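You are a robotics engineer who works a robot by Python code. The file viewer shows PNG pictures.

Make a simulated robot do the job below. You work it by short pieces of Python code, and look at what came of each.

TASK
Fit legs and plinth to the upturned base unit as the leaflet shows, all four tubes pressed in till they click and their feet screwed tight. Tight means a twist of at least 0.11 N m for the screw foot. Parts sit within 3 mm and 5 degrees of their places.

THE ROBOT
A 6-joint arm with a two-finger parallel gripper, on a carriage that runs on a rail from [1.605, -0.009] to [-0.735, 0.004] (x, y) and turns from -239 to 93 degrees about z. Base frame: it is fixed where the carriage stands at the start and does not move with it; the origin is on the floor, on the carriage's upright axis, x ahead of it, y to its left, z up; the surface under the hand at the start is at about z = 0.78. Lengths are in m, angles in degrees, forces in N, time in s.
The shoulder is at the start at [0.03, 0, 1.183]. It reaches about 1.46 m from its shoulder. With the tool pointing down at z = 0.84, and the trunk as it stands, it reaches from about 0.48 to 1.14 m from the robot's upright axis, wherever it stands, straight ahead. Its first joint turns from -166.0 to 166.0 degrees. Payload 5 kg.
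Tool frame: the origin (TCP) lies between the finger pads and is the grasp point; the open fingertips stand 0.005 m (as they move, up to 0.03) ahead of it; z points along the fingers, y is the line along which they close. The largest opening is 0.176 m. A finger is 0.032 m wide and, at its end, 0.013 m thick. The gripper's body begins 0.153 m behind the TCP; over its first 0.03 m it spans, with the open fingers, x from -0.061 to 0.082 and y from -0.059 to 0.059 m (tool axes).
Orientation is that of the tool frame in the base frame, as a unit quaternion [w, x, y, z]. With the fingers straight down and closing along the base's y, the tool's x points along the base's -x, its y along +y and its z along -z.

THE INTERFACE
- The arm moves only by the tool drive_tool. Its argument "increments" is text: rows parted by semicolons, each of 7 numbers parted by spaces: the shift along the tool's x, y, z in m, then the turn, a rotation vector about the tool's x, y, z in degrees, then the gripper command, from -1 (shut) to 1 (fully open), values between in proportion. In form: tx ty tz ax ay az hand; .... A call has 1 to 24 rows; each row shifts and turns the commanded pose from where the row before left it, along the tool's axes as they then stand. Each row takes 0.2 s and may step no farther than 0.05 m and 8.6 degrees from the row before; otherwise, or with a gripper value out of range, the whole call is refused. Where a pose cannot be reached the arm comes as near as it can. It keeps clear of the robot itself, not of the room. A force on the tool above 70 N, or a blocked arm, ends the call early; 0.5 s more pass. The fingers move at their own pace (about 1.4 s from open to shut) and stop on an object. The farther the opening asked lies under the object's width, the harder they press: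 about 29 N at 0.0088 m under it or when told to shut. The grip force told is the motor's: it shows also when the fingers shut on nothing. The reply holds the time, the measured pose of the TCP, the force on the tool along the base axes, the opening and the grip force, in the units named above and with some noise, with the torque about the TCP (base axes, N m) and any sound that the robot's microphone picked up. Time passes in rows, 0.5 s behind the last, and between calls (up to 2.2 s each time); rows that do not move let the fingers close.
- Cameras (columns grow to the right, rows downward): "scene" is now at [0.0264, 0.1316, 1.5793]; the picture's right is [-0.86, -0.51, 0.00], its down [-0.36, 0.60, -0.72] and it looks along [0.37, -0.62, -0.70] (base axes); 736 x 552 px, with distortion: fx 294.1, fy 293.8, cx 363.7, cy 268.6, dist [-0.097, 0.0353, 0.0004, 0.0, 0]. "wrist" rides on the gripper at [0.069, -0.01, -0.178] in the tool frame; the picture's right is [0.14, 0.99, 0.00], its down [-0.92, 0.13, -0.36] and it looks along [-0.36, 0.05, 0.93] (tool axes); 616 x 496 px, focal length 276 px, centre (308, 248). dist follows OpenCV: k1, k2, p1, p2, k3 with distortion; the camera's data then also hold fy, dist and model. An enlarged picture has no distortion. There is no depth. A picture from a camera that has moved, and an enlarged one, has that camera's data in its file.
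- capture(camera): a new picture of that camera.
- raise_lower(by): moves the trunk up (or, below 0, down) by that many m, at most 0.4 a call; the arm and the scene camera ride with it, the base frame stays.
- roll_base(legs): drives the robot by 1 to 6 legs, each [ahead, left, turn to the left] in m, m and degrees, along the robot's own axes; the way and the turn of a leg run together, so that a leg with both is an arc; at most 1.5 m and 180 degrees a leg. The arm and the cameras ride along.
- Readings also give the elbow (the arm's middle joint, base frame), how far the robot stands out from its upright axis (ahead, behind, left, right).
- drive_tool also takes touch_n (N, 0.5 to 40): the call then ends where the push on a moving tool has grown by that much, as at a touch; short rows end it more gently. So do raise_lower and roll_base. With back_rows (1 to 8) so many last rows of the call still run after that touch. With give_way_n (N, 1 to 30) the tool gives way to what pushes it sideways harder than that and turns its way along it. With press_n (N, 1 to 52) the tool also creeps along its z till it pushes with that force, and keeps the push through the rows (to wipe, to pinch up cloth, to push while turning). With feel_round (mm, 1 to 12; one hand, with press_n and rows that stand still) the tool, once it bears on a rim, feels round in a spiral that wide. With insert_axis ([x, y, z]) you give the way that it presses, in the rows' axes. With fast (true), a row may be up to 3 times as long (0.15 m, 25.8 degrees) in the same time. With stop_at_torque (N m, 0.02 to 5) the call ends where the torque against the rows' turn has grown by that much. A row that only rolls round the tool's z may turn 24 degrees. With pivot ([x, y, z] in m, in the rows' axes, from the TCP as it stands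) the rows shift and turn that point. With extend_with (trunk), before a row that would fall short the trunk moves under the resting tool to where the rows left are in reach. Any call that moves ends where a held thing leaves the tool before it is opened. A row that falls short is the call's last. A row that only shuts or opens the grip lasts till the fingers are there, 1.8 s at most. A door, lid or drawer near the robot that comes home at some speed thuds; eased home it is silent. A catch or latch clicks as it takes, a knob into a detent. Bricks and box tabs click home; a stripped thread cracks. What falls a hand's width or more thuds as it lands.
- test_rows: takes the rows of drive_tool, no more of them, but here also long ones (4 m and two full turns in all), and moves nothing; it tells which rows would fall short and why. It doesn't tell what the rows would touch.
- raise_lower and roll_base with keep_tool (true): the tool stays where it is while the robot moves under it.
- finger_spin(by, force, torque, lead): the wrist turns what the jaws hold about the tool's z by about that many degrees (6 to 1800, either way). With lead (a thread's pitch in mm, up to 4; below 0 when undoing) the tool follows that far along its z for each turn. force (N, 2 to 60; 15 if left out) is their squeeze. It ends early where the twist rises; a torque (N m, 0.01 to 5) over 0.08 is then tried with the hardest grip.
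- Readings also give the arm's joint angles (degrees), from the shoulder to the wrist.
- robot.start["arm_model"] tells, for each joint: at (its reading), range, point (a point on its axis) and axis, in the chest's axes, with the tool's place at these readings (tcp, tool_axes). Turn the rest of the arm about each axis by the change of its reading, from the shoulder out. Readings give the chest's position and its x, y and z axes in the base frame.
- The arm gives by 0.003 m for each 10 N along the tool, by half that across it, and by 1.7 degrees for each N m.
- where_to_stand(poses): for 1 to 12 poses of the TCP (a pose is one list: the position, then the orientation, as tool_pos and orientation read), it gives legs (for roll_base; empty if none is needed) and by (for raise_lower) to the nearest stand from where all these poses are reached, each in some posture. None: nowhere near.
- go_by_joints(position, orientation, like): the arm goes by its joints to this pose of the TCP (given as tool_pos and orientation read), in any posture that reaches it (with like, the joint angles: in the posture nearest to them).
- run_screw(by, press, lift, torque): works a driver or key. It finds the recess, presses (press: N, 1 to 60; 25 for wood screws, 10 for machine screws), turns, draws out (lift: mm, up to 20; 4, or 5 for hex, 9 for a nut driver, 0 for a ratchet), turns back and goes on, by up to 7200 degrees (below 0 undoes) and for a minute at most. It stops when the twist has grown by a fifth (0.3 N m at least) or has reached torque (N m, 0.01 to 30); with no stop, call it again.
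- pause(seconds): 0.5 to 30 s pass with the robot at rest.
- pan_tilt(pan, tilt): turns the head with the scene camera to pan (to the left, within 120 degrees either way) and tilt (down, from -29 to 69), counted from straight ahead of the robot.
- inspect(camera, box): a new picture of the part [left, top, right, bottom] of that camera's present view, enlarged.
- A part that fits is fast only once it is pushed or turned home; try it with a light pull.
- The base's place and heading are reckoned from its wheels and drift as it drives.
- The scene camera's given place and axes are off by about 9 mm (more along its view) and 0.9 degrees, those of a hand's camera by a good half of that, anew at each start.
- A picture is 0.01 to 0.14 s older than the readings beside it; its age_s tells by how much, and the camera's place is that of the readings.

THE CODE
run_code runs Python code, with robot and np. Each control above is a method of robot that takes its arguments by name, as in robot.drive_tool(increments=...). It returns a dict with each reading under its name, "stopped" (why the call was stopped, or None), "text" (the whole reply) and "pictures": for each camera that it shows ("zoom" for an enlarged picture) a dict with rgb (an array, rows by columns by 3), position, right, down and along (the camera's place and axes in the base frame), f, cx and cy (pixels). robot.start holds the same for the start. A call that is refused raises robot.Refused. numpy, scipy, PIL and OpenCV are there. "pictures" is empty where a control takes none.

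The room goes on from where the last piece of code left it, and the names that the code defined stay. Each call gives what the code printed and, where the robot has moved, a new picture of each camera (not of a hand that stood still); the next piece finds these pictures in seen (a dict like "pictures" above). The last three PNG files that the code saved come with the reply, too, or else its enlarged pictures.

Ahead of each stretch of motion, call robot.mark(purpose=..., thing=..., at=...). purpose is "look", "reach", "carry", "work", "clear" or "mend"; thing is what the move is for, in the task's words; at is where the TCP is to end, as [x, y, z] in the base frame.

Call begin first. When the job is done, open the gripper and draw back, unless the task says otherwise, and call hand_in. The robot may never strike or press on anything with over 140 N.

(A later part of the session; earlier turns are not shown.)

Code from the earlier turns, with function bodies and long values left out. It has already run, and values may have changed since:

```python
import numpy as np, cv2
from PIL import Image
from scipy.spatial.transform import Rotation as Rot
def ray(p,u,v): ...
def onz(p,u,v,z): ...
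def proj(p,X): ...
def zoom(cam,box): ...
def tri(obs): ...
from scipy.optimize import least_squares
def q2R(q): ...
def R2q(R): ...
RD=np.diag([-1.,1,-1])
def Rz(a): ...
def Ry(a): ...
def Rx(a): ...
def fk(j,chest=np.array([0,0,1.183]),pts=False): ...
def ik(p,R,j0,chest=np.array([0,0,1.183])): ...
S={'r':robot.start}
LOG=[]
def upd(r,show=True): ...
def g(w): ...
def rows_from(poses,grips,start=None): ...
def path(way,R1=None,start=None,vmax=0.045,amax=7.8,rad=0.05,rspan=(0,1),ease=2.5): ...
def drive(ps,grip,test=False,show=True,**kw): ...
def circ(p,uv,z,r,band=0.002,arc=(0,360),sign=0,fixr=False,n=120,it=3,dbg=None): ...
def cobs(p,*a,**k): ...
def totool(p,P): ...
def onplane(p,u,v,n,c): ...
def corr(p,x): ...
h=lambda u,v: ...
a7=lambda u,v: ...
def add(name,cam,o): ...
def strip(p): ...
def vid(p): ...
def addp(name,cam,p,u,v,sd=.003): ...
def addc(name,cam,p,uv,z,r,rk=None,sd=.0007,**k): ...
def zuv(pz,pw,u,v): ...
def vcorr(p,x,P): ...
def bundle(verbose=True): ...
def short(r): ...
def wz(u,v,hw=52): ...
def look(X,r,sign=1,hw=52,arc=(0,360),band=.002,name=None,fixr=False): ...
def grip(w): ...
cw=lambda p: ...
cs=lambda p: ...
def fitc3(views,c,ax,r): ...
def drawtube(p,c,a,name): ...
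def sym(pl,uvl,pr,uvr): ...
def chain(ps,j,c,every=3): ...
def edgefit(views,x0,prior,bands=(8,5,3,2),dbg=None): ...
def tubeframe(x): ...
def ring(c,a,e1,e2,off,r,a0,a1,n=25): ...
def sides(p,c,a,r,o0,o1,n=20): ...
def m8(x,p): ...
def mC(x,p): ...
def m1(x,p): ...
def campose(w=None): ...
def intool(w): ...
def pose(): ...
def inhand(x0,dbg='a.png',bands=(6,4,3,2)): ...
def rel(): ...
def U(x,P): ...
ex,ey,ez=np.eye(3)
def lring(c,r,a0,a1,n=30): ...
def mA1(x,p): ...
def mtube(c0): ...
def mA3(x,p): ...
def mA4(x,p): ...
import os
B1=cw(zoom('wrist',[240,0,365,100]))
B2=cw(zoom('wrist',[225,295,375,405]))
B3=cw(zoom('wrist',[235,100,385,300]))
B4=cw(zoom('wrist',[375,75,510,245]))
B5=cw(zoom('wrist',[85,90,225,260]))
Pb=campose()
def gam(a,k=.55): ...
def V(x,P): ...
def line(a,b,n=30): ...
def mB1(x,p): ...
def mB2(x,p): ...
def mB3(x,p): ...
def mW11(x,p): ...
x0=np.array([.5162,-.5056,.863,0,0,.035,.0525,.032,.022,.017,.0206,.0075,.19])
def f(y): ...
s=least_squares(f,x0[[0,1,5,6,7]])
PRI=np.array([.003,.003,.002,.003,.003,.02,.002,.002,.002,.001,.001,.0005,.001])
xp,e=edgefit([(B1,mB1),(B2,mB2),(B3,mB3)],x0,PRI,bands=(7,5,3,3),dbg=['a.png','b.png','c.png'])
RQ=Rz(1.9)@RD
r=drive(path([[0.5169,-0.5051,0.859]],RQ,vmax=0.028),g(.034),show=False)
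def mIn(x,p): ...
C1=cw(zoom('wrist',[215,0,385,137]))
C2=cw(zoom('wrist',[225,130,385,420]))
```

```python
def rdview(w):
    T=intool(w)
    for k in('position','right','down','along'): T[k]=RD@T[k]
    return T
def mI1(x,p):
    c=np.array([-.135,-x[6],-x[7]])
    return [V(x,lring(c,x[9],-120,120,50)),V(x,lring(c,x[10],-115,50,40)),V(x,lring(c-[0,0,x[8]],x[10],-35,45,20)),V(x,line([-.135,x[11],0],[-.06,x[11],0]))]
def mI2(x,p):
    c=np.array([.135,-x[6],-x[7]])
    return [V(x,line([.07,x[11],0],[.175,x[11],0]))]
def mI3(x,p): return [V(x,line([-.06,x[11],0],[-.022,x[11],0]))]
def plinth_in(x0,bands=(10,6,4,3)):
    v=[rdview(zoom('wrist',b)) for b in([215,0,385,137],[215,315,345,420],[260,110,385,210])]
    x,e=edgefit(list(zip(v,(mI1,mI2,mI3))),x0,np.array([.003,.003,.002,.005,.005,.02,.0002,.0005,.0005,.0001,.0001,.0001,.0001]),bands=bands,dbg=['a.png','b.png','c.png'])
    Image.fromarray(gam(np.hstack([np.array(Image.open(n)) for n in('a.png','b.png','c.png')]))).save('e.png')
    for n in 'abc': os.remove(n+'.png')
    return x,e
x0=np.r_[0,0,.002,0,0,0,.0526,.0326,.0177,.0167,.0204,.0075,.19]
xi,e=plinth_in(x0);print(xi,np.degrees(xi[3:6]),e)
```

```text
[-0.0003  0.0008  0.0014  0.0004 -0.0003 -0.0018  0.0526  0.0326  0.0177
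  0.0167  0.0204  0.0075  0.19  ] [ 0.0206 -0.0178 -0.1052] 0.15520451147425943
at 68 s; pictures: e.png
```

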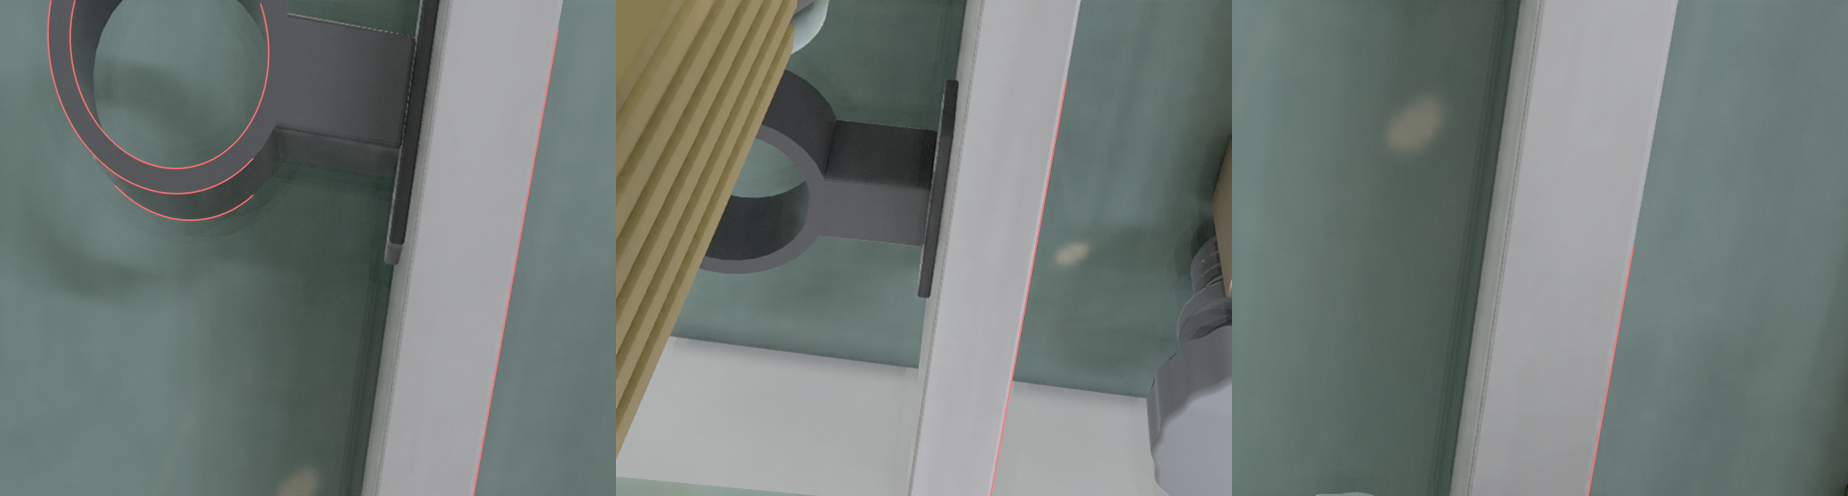

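```python
r=upd(robot.drive_tool(increments='0 0.0006 0 0 0 0 -1; 0 0 0 0 0 0 -1; 0 0 0 0 0 0 -1'),False);short(r)
assert 0.011<r['grip_width']<0.017 and r['grip_force']>20
robot.mark(purpose='carry',thing='plinth',at=[0.9437,-0.333,0.95])
p=pose()[0];RT=Rz(-0.2)@RD
r=drive(path([[p[0],p[1],1.04],[0.9437,-0.333,1.04],[0.9437,-0.333,0.992]],RT,rad=0.045,vmax=0.036,rspan=(.25,.8),ease=3),-1);S['R']=RT
xi,e=plinth_in(xi);print(xi,np.degrees(xi[3:6]),e)
```

```text
{'time': 69.2, 'tool_pos': [0.5159, -0.5057, 0.8596], 'orientation': [0.0, -0.015, 1.0, 0.0], 'wrist_force': [-1.9, 0.1, 5.5], 'mean force': [0.06, -0.24, 1.11], 'torque': [-0.19, 0.49, -0.17], 'grip_width': 0.0161, 'grip_force': 28.4}
time: 71.2
tool_pos: [0.534, -0.498, 1.0323]
orientation: [0.003, -0.013, 1.0, -0.005]
wrist_force: [1.6, 1.4, 0.0]
torque: [-0.32, 0.26, -0.02]
grip_width: 0.0003
grip_force: 22.6
joint angles: [56.4, 25.6, 0.0, 124.5, 0.3, 29.3, -58.3]
elbow: [0.3776, -0.2696, 1.753]
joints allow a turn about the tool's z of: [230.0, -110.0]
trunk travel left (down, up): [-0.15, 0.2]
robot x, y, heading: [0.1718, -0.0013, -0.1]
stands out: [1.666, 1.136, 0.331, 0.566]
chest position: [0.1713, 0.0, 1.1822]
chest axes: [[1.0, -0.0007, -0.0008], [0.0007, 1.0, -0.0012], [0.0008, 0.0012, 1.0]]
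head pan, tilt: [-59.4, 44.2]
stopped in row 8: the held thing left the tool; the commanded pose is now the measured one
STOPPED stopped in row 8: the held thing left the tool; the commanded pose is now the measured one
[ 0.0018  0.0002  0.0057 -0.0016 -0.0002 -0.0044  0.0526  0.0326  0.0231
  0.0165  0.0184  0.0075  0.19  ] [-0.09   -0.0101 -0.2541] 1.4440678522080908
at 71 s; pictures: scene, wrist, e.png
```

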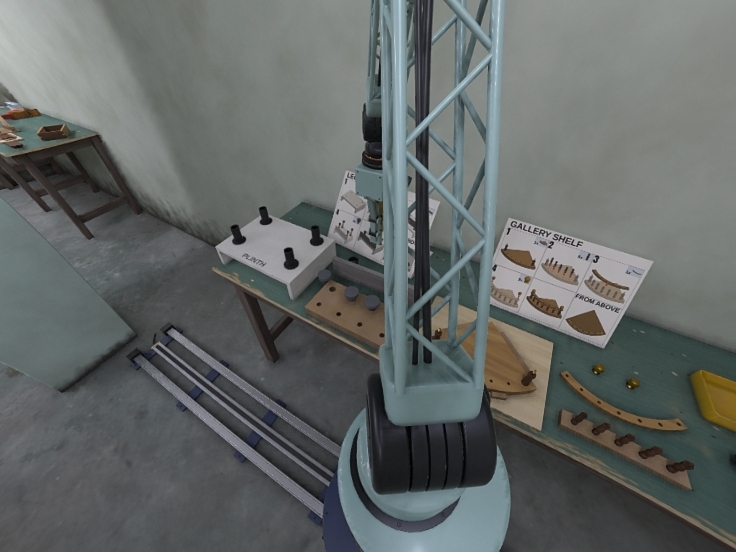

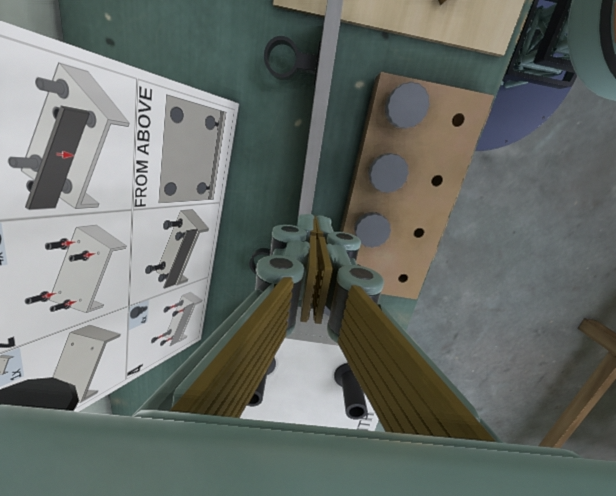

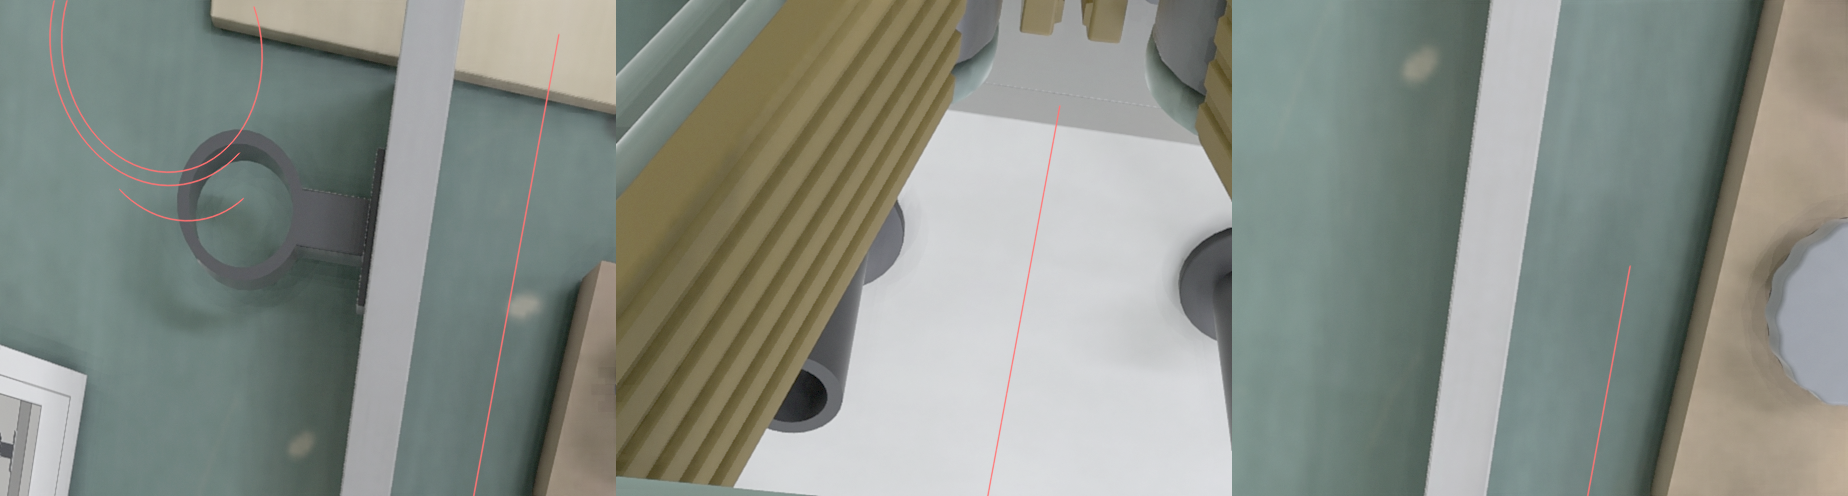

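```python
print(LOG[-2]['text'])
D1=cw(zoom('wrist',[250,0,365,100]));D2=cw(zoom('wrist',[270,90,365,215]));print(campose()[0])
def mD1(x,p):
    c=np.array([-.135,-x[6],-x[7]])
    return [V(x,lring(c,x[9],0,360,60)),V(x,lring(c,x[10],125,410,50)),V(x,line([-.18,x[11],0],[-.11,x[11],0]))]
def mD2(x,p): return [V(x,line([-.09,x[11],0],[.01,x[11],0]))]
xd,e=edgefit([(D1,mD1),(D2,mD2)],xp,np.array([.003,.003,.002,.005,.005,.02,.0002,.0005,.0005,.0001,.0001,.0001,.0001]),bands=(14,8,5,3),dbg=['a.png','b.png']);print(xd,np.degrees(xd[3:6]),e);print(xp)
SD=zoom('scene',[310,235,445,335])
Image.fromarray(gam(SD['rgb'],.7)).save('c.png')
```

```text
time: 69.2
tool_pos: [0.5159, -0.5057, 0.8596]
orientation: [0.0, -0.015, 1.0, 0.0]
wrist_force: [-1.9, 0.1, 5.5]
mean force: [0.06, -0.24, 1.11]
torque: [-0.19, 0.49, -0.17]
grip_width: 0.0161
grip_force: 28.4
joint angles: [57.8, 40.8, 0.0, 127.8, 0.1, 11.3, -59.6]
elbow: [0.4441, -0.3923, 1.6455]
joints allow a turn about the tool's z of: [230.0, -110.0]
trunk travel left (down, up): [-0.15, 0.2]
robot x, y, heading: [0.1718, -0.0014, -0.2]
stands out: [1.666, 1.136, 0.329, 0.571]
chest position: [0.17, -0.0008, 1.1828]
chest axes: [[1.0, -0.0009, 0.0], [0.0009, 1.0, -0.0001], [0.0, 0.0001, 1.0]]
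head pan, tilt: [-59.4, 44.2]
[ 0.532  -0.4985  1.0318]
[ 0.5164 -0.5053  0.861  -0.002   0.0011  0.0279  0.0518  0.0326  0.0177
  0.0167  0.0204  0.0084  0.1899] [-0.1172  0.0625  1.597 ] 0.13344155833285837
[ 0.5169 -0.506   0.86   -0.001   0.      0.0327  0.0517  0.0326  0.0177
  0.0167  0.0204  0.0084  0.1899]
at 71 s; pictures: a.png, b.png, c.png
```

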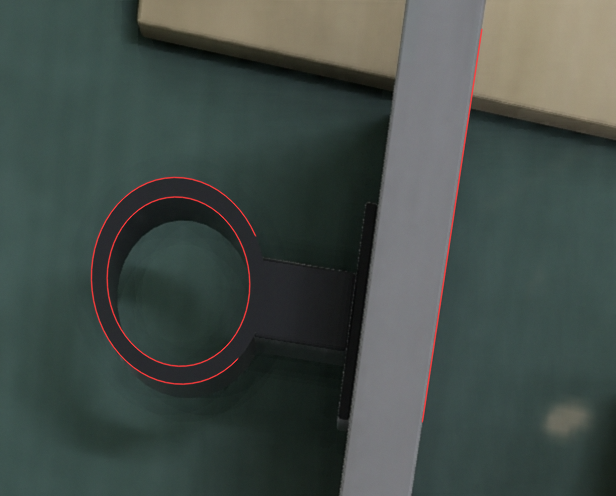

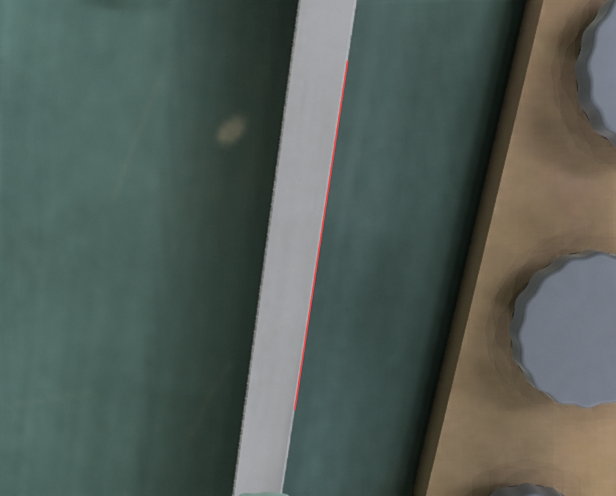

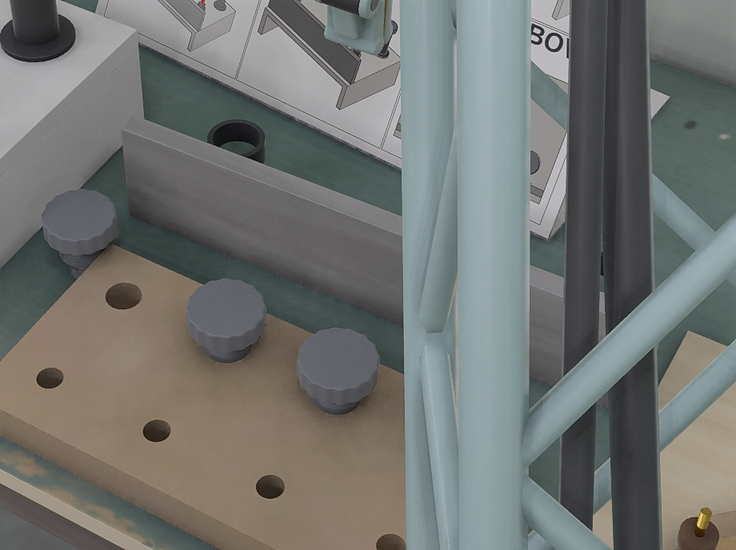

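```python
robot.mark(purpose='mend',thing='plinth',at=[0.5164,-0.5045,0.855])
RQ=Rz(1.65)@RD;S['R']=np.eye(3)
r=drive(path([[0.5164,-0.5045,0.94],[0.5164,-0.5045,0.855]],RQ,vmax=0.028,rspan=(0,.5)),g(.036));S['R']=RQ
xi,e=plinth_in(np.r_[0,0,.006,0,0,0,.0526,.0326,.0177,.0167,.0204,.0075,.19],bands=(20,12,8,4,3));print(xi,np.degrees(xi[3:6]),e,campose()[0])
```

```text
time: 73.4
tool_pos: [0.515, -0.505, 0.8536]
orientation: [0.001, -0.013, 1.0, 0.001]
wrist_force: [0.5, 0.4, 0.2]
torque: [0.0, -0.06, 0.04]
grip_width: 0.0362
grip_force: 0.0
joint angles: [58.0, 41.4, 0.0, 128.0, 0.6, 10.6, -60.2]
elbow: [0.4476, -0.3945, 1.6366]
joints allow a turn about the tool's z of: [230.0, -110.0]
trunk travel left (down, up): [-0.15, 0.2]
robot x, y, heading: [0.1718, -0.0014, -0.2]
stands out: [1.666, 1.136, 0.329, 0.57]
chest position: [0.169, -0.0011, 1.1837]
chest axes: [[1.0, -0.0009, 0.0001], [0.0009, 1.0, -0.0002], [-0.0001, 0.0002, 1.0]]
head pan, tilt: [-59.4, 44.2]
[0.0011 0.0012 0.0072 0.0003 0.0008 0.0002 0.0526 0.0325 0.0177 0.0167
 0.0204 0.0075 0.19  ] [0.0172 0.0436 0.0105] 0.14475735331341189 [ 0.5143 -0.5057  0.8537]
at 73 s; pictures: scene, wrist, e.png
```

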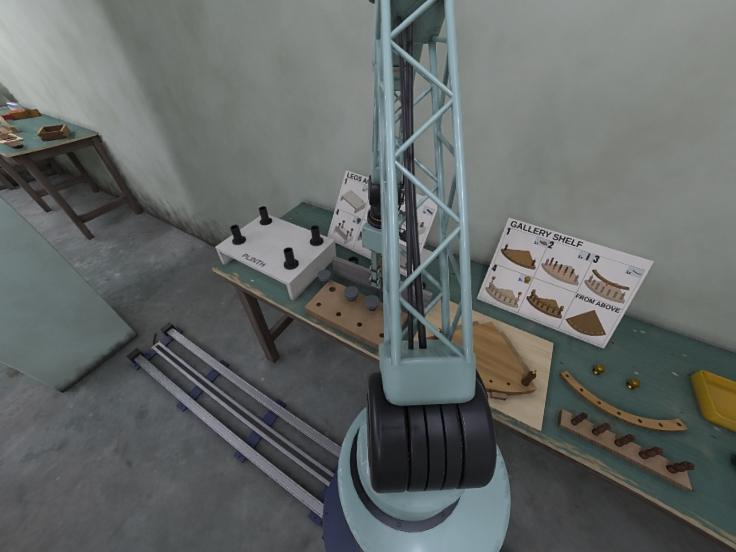

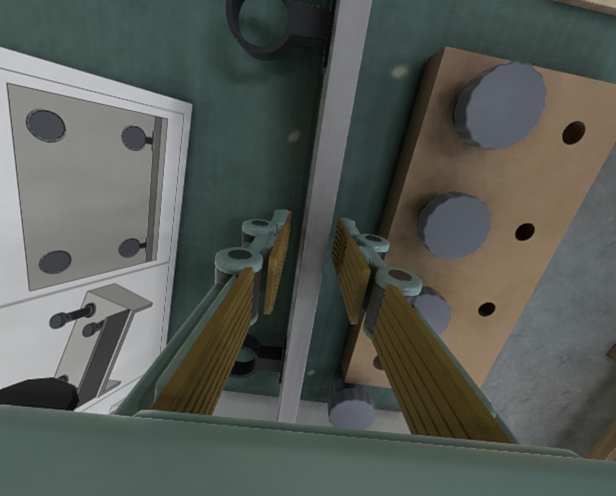

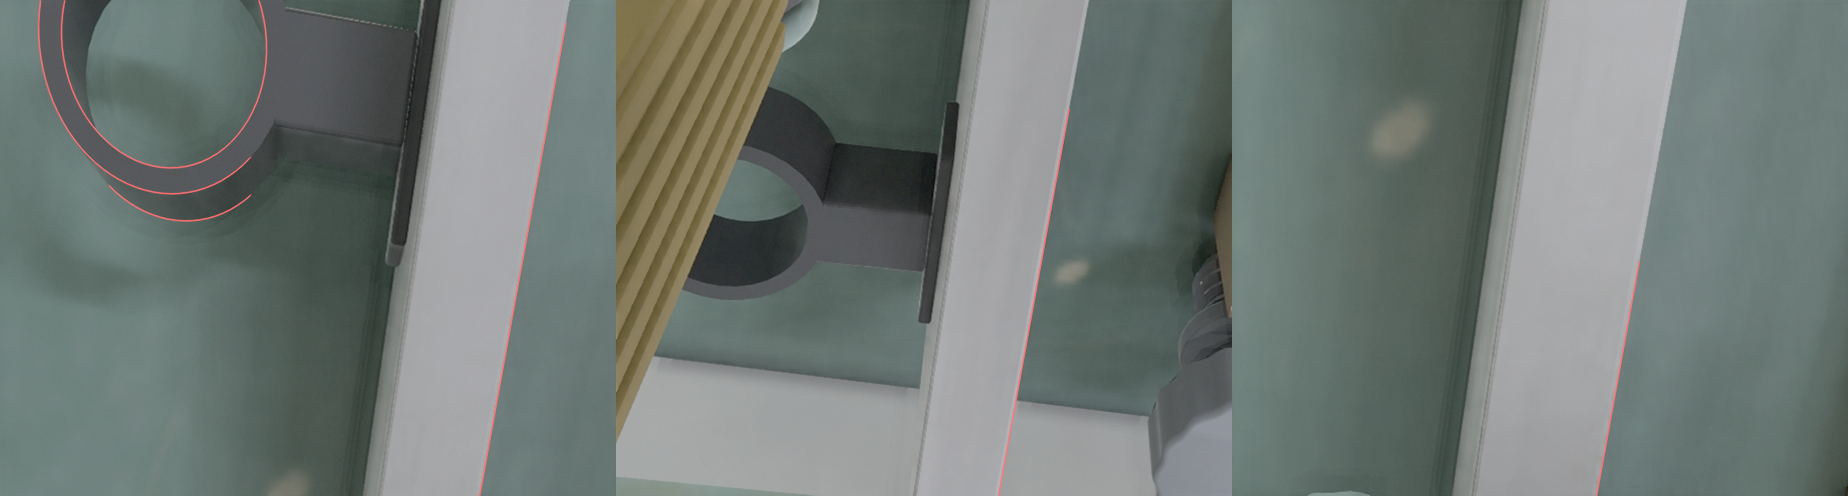

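```python
r=upd(robot.drive_tool(increments='-0.001 0.001 0 0 0 0 -1; 0 0 0 0 0 0 -1; 0 0 0 0 0 0 -1; 0 0 0 0 0 0 -1; 0 0 0 0 0 0 -1'))
G1=zoom('wrist',[250,195,390,335]);G2=zoom('scene',[345,225,415,300])
Image.fromarray(gam(G1['rgb'])).save('a.png');Image.fromarray(gam(G2['rgb'],.7)).save('b.png')
xi,e=plinth_in(xi-np.r_[.001,.001,np.zeros(11)]);print(xi,np.degrees(xi[3:6]),e)
```

```text
time: 74.5
tool_pos: [0.5168, -0.5046, 0.8545]
orientation: [-0.002, -0.014, 1.0, -0.002]
wrist_force: [0.7, 1.2, 1.4]
mean force: [0.03, 0.41, 1.04]
torque: [0.01, -0.45, 0.21]
grip_width: 0.016
grip_force: 28.5
joint angles: [57.6, 41.4, 0.0, 128.0, -1.9, 10.6, -57.4]
elbow: [0.4502, -0.3952, 1.6439]
joints allow a turn about the tool's z of: [230.0, -110.0]
trunk travel left (down, up): [-0.15, 0.2]
robot x, y, heading: [0.1718, -0.0014, -0.2]
stands out: [1.666, 1.136, 0.329, 0.569]
chest position: [0.169, -0.0012, 1.1837]
chest axes: [[1.0, -0.0009, 0.0], [0.0009, 1.0, -0.0001], [0.0, 0.0001, 1.0]]
head pan, tilt: [-59.4, 44.2]
[-0.      0.0002  0.0061  0.0024 -0.0014  0.0009  0.0525  0.0325  0.0181
  0.0167  0.0204  0.0075  0.19  ] [ 0.1392 -0.0812  0.0534] 0.1502504149647636
at 75 s; pictures: scene, wrist, e.png
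```

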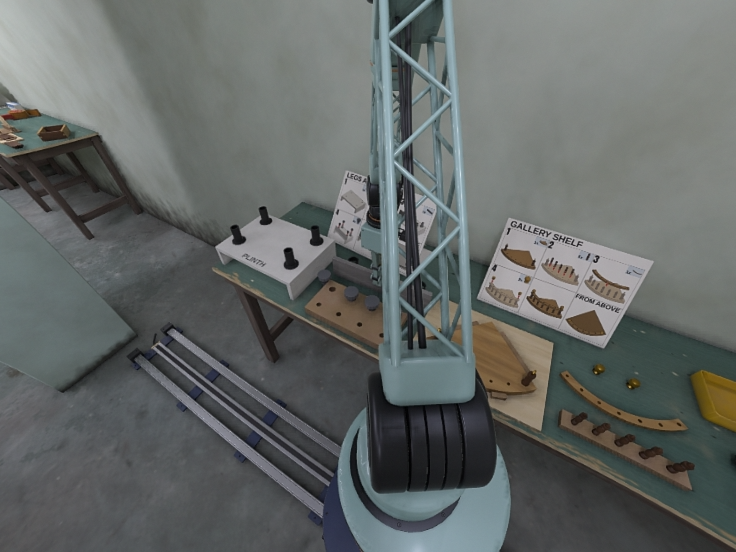

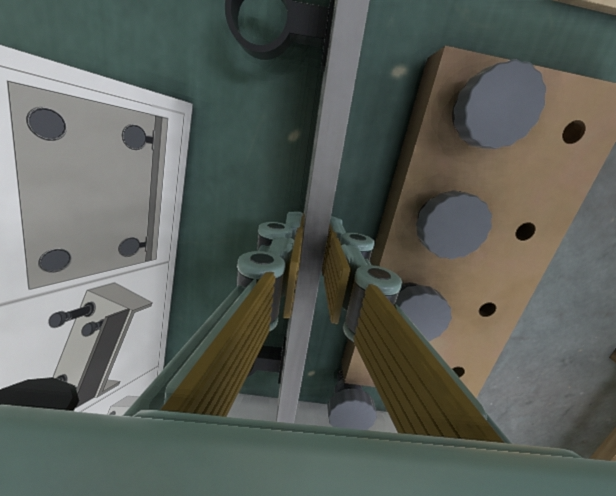

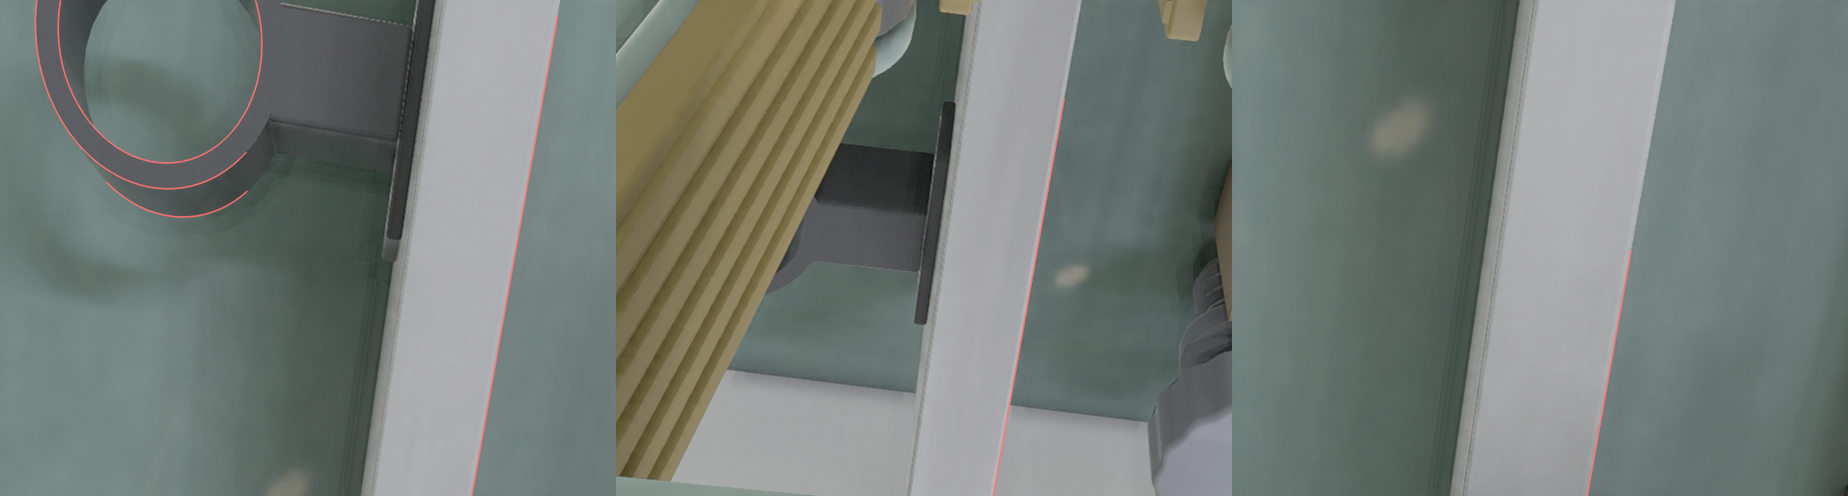

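```python
r=upd(robot.drive_tool(increments='0 0 -0.002 0 0 0 -1; 0 0 -0.003 0 0 0 -1; 0 0 0 0 0 0 -1; 0 0 0 0 0 0 -1; 0 0 0 0 0 0 -1'))
xi,e=plinth_in(xi);print(xi,np.degrees(xi[3:6]),e)
```

```text
time: 75.6
tool_pos: [0.516, -0.5043, 0.8574]
orientation: [-0.002, -0.014, 1.0, -0.002]
wrist_force: [0.6, 0.8, -4.2]
mean force: [0.09, 0.28, -3.45]
torque: [0.0, 0.0, 0.0]
grip_width: 0.016
grip_force: 28.7
joint angles: [57.6, 41.0, 0.0, 128.0, -2.0, 11.0, -57.3]
elbow: [0.4448, -0.3889, 1.6442]
joints allow a turn about the tool's z of: [230.0, -110.0]
trunk travel left (down, up): [-0.15, 0.2]
robot x, y, heading: [0.1718, -0.0014, -0.2]
stands out: [1.665, 1.136, 0.329, 0.569]
chest position: [0.1691, -0.0013, 1.1837]
chest axes: [[1.0, -0.0009, 0.0], [0.0009, 1.0, 0.0001], [0.0, -0.0001, 1.0]]
head pan, tilt: [-59.4, 44.2]
[ 0.      0.0003  0.0063  0.0019 -0.0009  0.0008  0.0526  0.0326  0.0181
  0.0167  0.0204  0.0075  0.19  ] [ 0.108  -0.0539  0.044 ] 0.14619033096447798
at 76 s; pictures: scene, wrist, e.png
```

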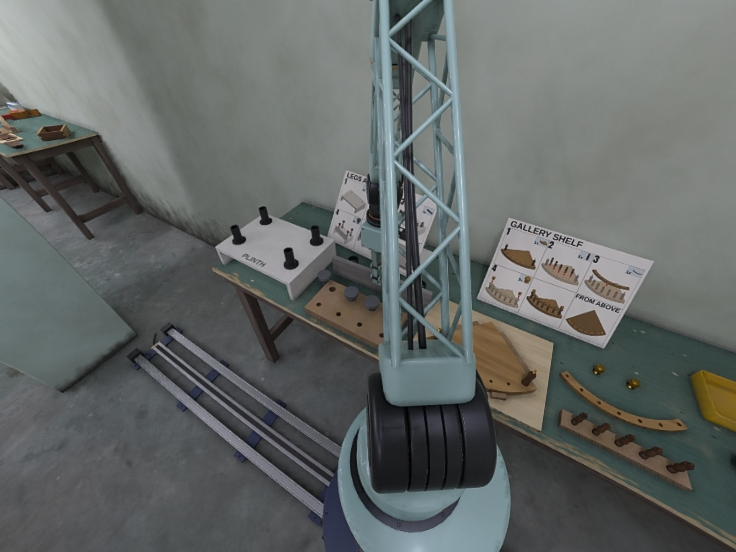

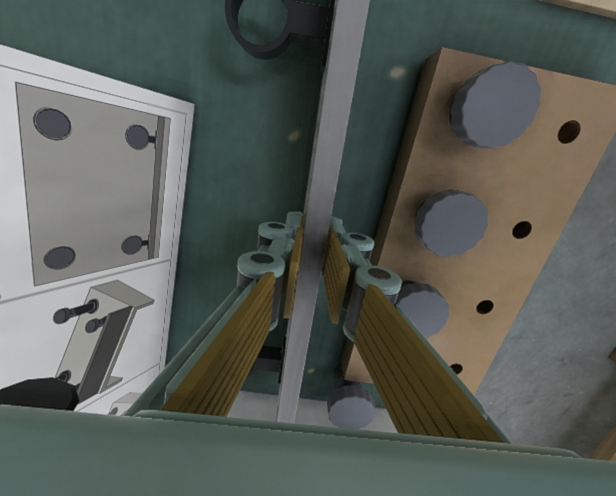

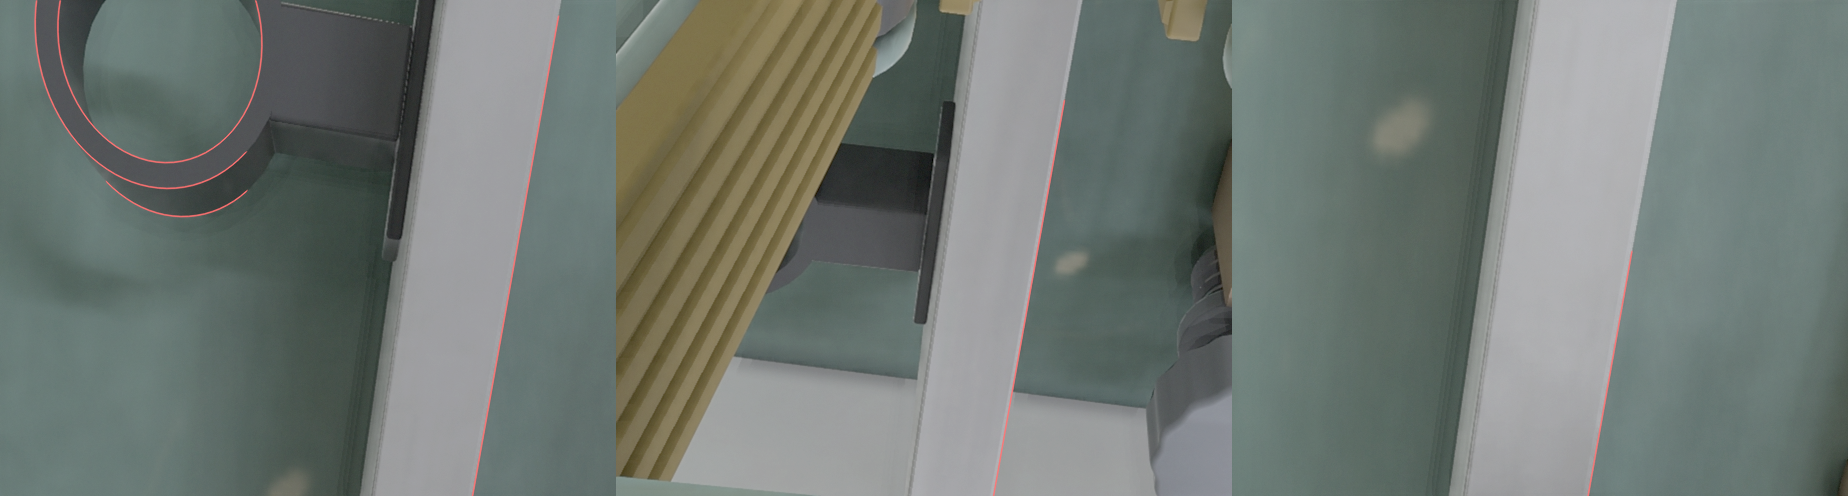

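```python
robot.mark(purpose='carry',thing='plinth',at=[0.9437,-0.333,0.944])
p=pose()[0];RT=Rz(-0.2)@RD
ps=path([[p[0],p[1],1.032],[0.9437,-0.3335,1.032],[0.9437,-0.3335,0.988]],RT,rad=0.045,vmax=0.035,rspan=(.25,.8),ease=3.5);print(len(ps))
r=drive(ps,-1);S['R']=RT
xi,e=plinth_in(xi);print(xi,np.degrees(xi[3:6]),e)
```

```text
22
time: 80.6
tool_pos: [0.9461, -0.3343, 0.9866]
orientation: [-0.002, 0.003, 1.0, 0.001]
wrist_force: [0.4, 0.3, -3.7]
torque: [0.04, 0.03, 0.0]
grip_width: 0.016
grip_force: 28.9
joint angles: [24.1, 41.9, 0.0, 95.6, -0.1, 42.8, -23.7]
elbow: [0.6277, -0.1922, 1.6345]
joints allow a turn about the tool's z of: [190.0, -140.0]
trunk travel left (down, up): [-0.15, 0.2]
robot x, y, heading: [0.1718, -0.0014, -0.2]
stands out: [1.666, 1.136, 0.329, 0.398]
chest position: [0.1693, -0.0014, 1.1837]
chest axes: [[1.0, -0.0009, -0.0002], [0.0009, 1.0, 0.0001], [0.0002, -0.0001, 1.0]]
head pan, tilt: [-59.4, 44.2]
[ 0.0002  0.0003  0.0069  0.0017 -0.0023 -0.      0.0526  0.0326  0.0184
  0.0167  0.0204  0.0075  0.19  ] [ 0.0958 -0.1306 -0.0027] 0.3125994065944263
at 81 s; pictures: scene, wrist, e.png
```

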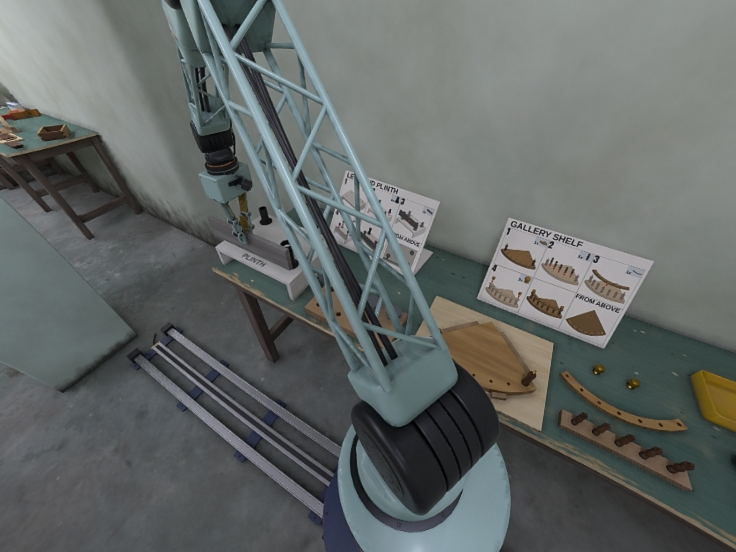

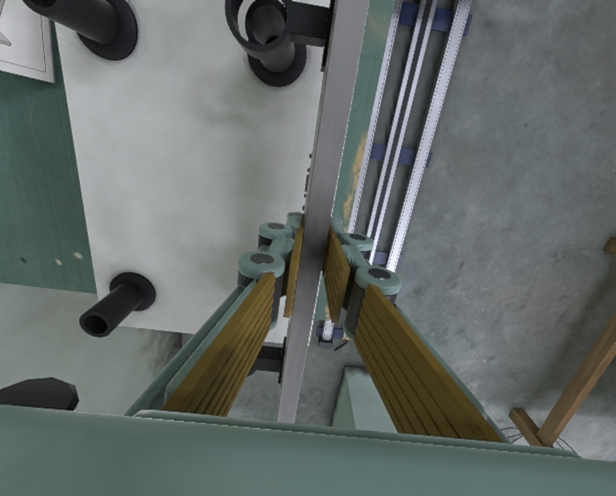

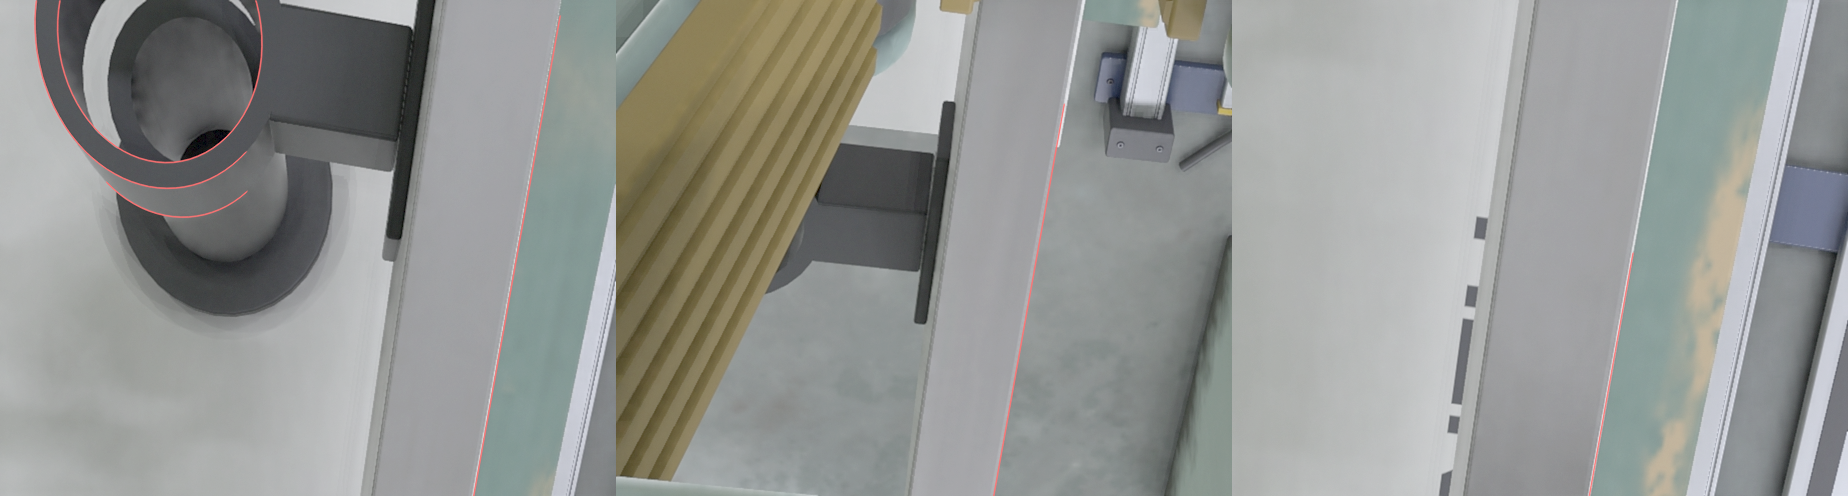

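```python
def tubem(c0,top=(0,360),bore=(0,360),fl=None,flz=0.0,sd=None):
    c0=np.array(c0,float)
    def m(x,p):
        C=[]
        if top: C.append(V(x,lring(c0+[0,0,x[6]],x[7],*top,40)))
        if bore: C.append(V(x,lring(c0+[0,0,x[6]],x[8],*bore,40)))
        if fl: C.append(V(x,lring(c0+[0,0,flz],.0268,*fl,40)))
        if sd: C+=sides(p,V(x,c0)[0],Rot.from_rotvec(x[3:6]).as_matrix()@ez,x[7],*sd)
        return C
    return m
def unit_in(x0,bands=(12,8,5,3)):
    v=[rdview(zoom('wrist',b)) for b in([215,0,330,95],[40,0,160,80],[65,260,170,345])]
    ms=[tubem([-.135,0,0],top=(180,290),bore=(150,330),fl=(-40,90)),tubem([-.135,-.15,0],top=None,bore=None,fl=(-20,130)),tubem([.135,-.15,0],fl=(90,200))]
    x,e=edgefit(list(zip(v,ms)),x0,np.array([.003,.003,.003,.005,.005,.02,.0005,.0001,.0001]),bands=bands,dbg=['a.png','b.png','c.png'])
    Image.fromarray(gam(np.hstack([np.array(Image.open(n)) for n in('a.png','b.png','c.png')]))).save('f.png')
    for n in 'abc': os.remove(n+'.png')
    return x,e
Wr=rdview(robot.capture(camera='wrist')['pictures']['wrist'])
def f(y):
    x=np.r_[y[:3],0,0,y[3]]
    return np.r_[proj(Wr,V(x,[-.135,0,.0663]))[0]-(268,23),proj(Wr,V(x,[.135,-.15,.0663]))[0]-(95,324),proj(Wr,V(x,[-.135,-.15,.002]))[0]-(107,25),proj(Wr,V(x,[-.135,0,.002]))[0]-(277,56)]
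s=least_squares(f,[0,-.052,-.12,0]);print(s.x,s.fun)
xu,e=unit_in(np.r_[s.x[:3],0,0,s.x[3],.0663,.016,.01135]);print(xu,np.degrees(xu[3:6]),e)
def report(xi,xu):
    Ru=Rot.from_rotvec(xu[3:6]).as_matrix()
    for sx in(-.135,.135):
        rb=V(xi,[sx,-xi[6],-xi[7]-xi[8]])[0];print('ring bottom rel. tube top (mm)',1000*(Ru.T@(rb-V(xu,[sx,0,xu[6]])[0])))
report(xi,xu)
```

```text
[-0.0012 -0.0506 -0.1198  0.0003] [ 0.0115  3.0669  0.9128  0.0678 -1.1477 -1.2235  0.3584 -2.832 ]
[-0.0013 -0.0506 -0.1194 -0.0021 -0.0042  0.0027  0.066   0.0159  0.0115] [-0.1187 -0.2379  0.1554] 0.2599707564866875
ring bottom rel. tube top (mm) [ 1.9276 -1.399   9.5242]
ring bottom rel. tube top (mm) [ 1.9261 -2.1445  9.0178]
at 81 s; pictures: f.png
```

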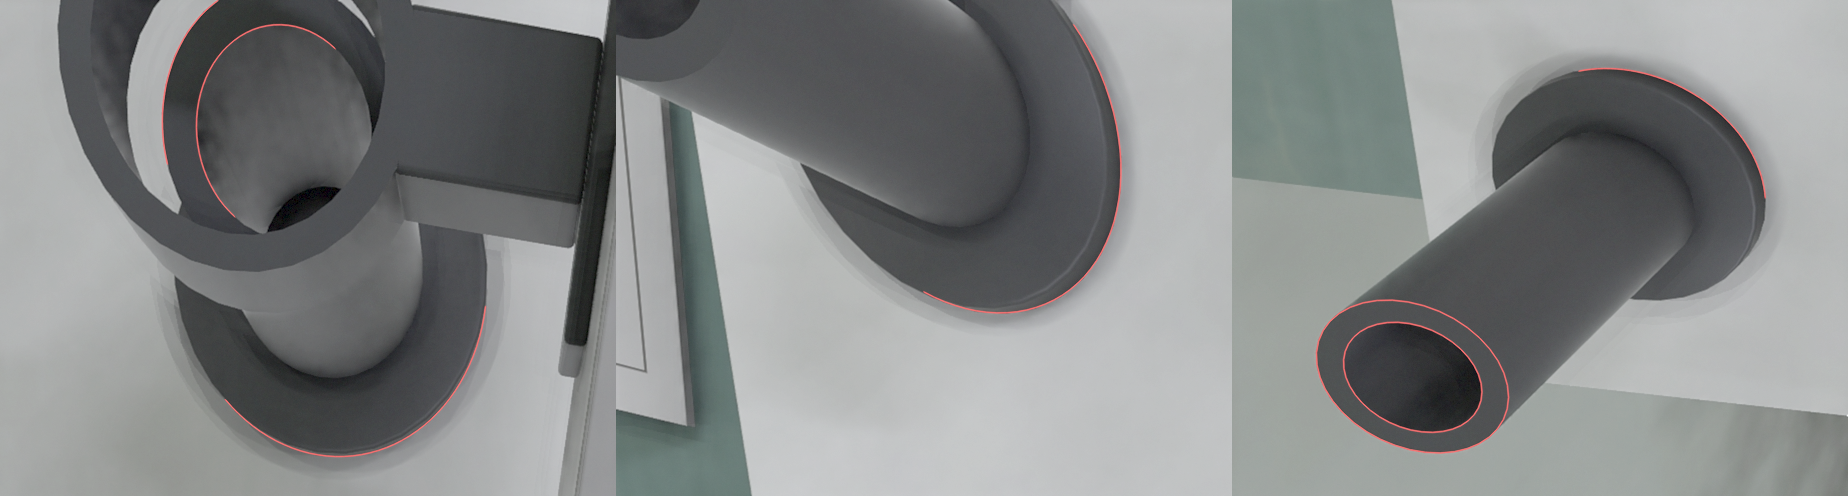

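```python
r=upd(robot.drive_tool(increments='0.001 0.0009 0.003 0 0 -0.08 -1; 0.0009 0.0009 0.003 0 0 -0.08 -1; 0 0 0 0 0 0 -1'),False);short(r)
xi,e=plinth_in(xi,bands=(5,4,3));print(xi,np.degrees(xi[3:6]),e)
xu,e=unit_in(xu+np.r_[.0019,-.0018,.006,0,0,-.0027,0,0,0]);print(xu,np.degrees(xu[3:6]),e);report(xi,xu)
```

```text
{'time': 81.5, 'tool_pos': [0.9434, -0.3313, 0.982], 'orientation': [-0.002, 0.003, 1.0, 0.001], 'wrist_force': [0.6, 0.5, -3.4], 'torque': [0.04, 0.0, 0.01], 'grip_width': 0.016, 'grip_force': 28.4}
[-0.0001  0.0003  0.0064  0.0017 -0.0034  0.0006  0.0526  0.0326  0.0184
  0.0167  0.0204  0.0075  0.19  ] [ 0.0976 -0.1953  0.0368] 0.17021536441166227
[ 0.0015 -0.053  -0.1135 -0.0026 -0.0049  0.0028  0.066   0.0159  0.0115] [-0.1494 -0.2811  0.1588] 0.24275344034212393
ring bottom rel. tube top (mm) [-1.0524  0.8167  3.1023]
ring bottom rel. tube top (mm) [-1.0533  0.24    2.6977]
at 82 s; pictures: scene, wrist, e.png, f.png
```

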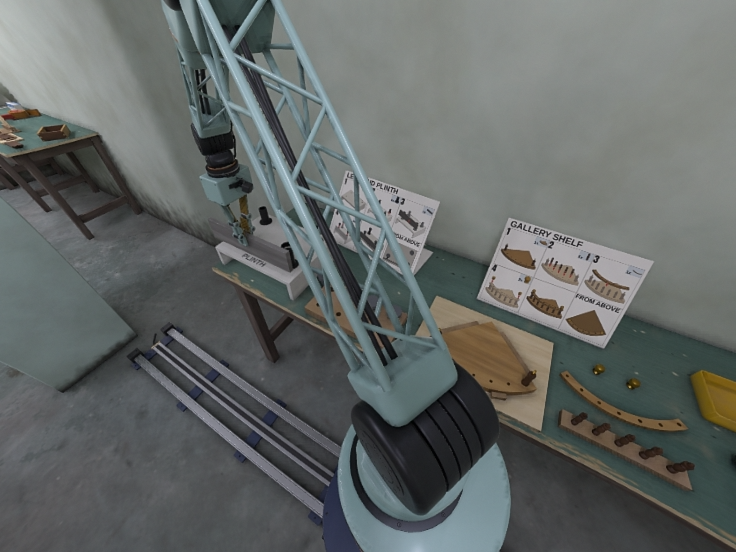

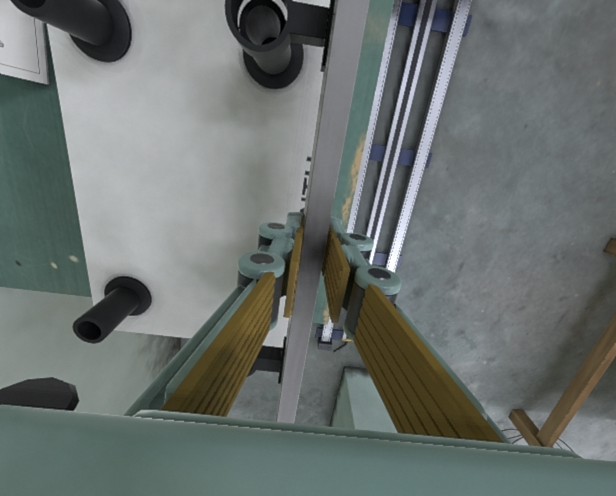

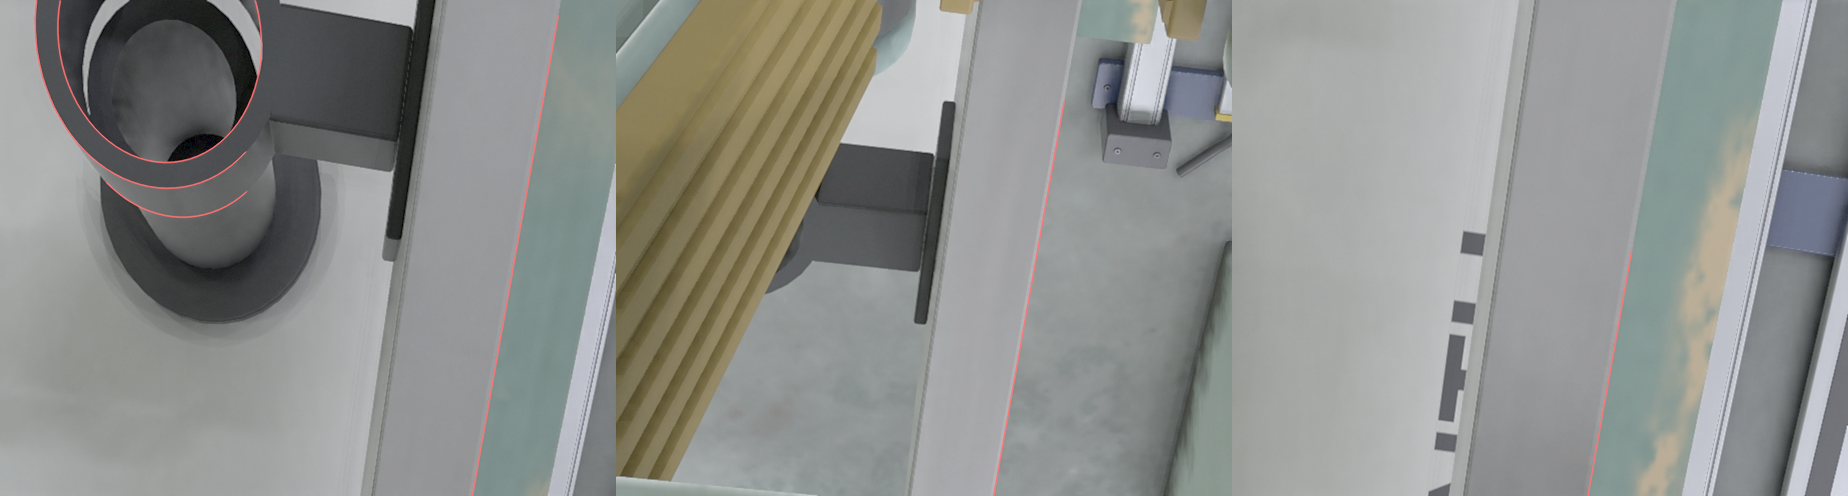

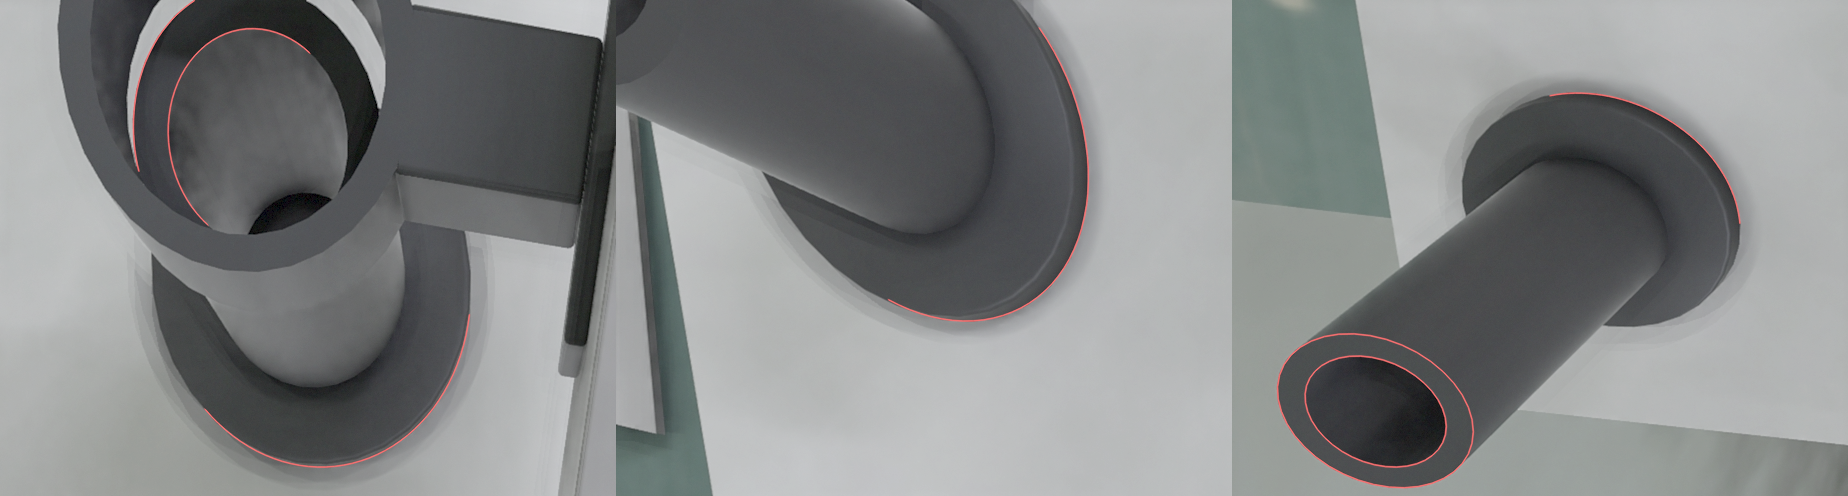

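```python
robot.mark(purpose='work',thing='plinth',at=[0.944,-0.332,0.945])
rows=['-0.0007 -0.0004 0.001 0 0 -0.1 -1']+['0 0 0.0015 0 0 0 -1']*3+['0 0 0.004 0 0 0 -1']*9
r=upd(robot.drive_tool(increments='; '.join(rows),touch_n=3))
```

```text
time: 84.5
tool_pos: [0.9444, -0.3337, 0.9492]
orientation: [-0.001, 0.0, 1.0, 0.0]
wrist_force: [-1.0, 0.3, -3.9]
torque: [0.01, -0.02, 0.01]
grip_width: 0.016
grip_force: 28.4
joint angles: [24.0, 44.0, 0.0, 96.9, 0.1, 39.3, -24.1]
elbow: [0.6424, -0.1995, 1.6196]
joints allow a turn about the tool's z of: [190.0, -140.0]
trunk travel left (down, up): [-0.15, 0.2]
robot x, y, heading: [0.1719, -0.0014, -0.1]
stands out: [1.665, 1.136, 0.329, 0.396]
chest position: [0.1691, -0.0012, 1.1837]
chest axes: [[1.0, -0.0009, -0.0001], [0.0009, 1.0, 0.0], [0.0001, 0.0, 1.0]]
head pan, tilt: [-59.4, 44.2]
stopped in row 12: the force on the tool changed by as much as was asked; the commanded pose now lies on the row's line, as far along as the tool got
at 84 s; pictures: scene, wrist
```

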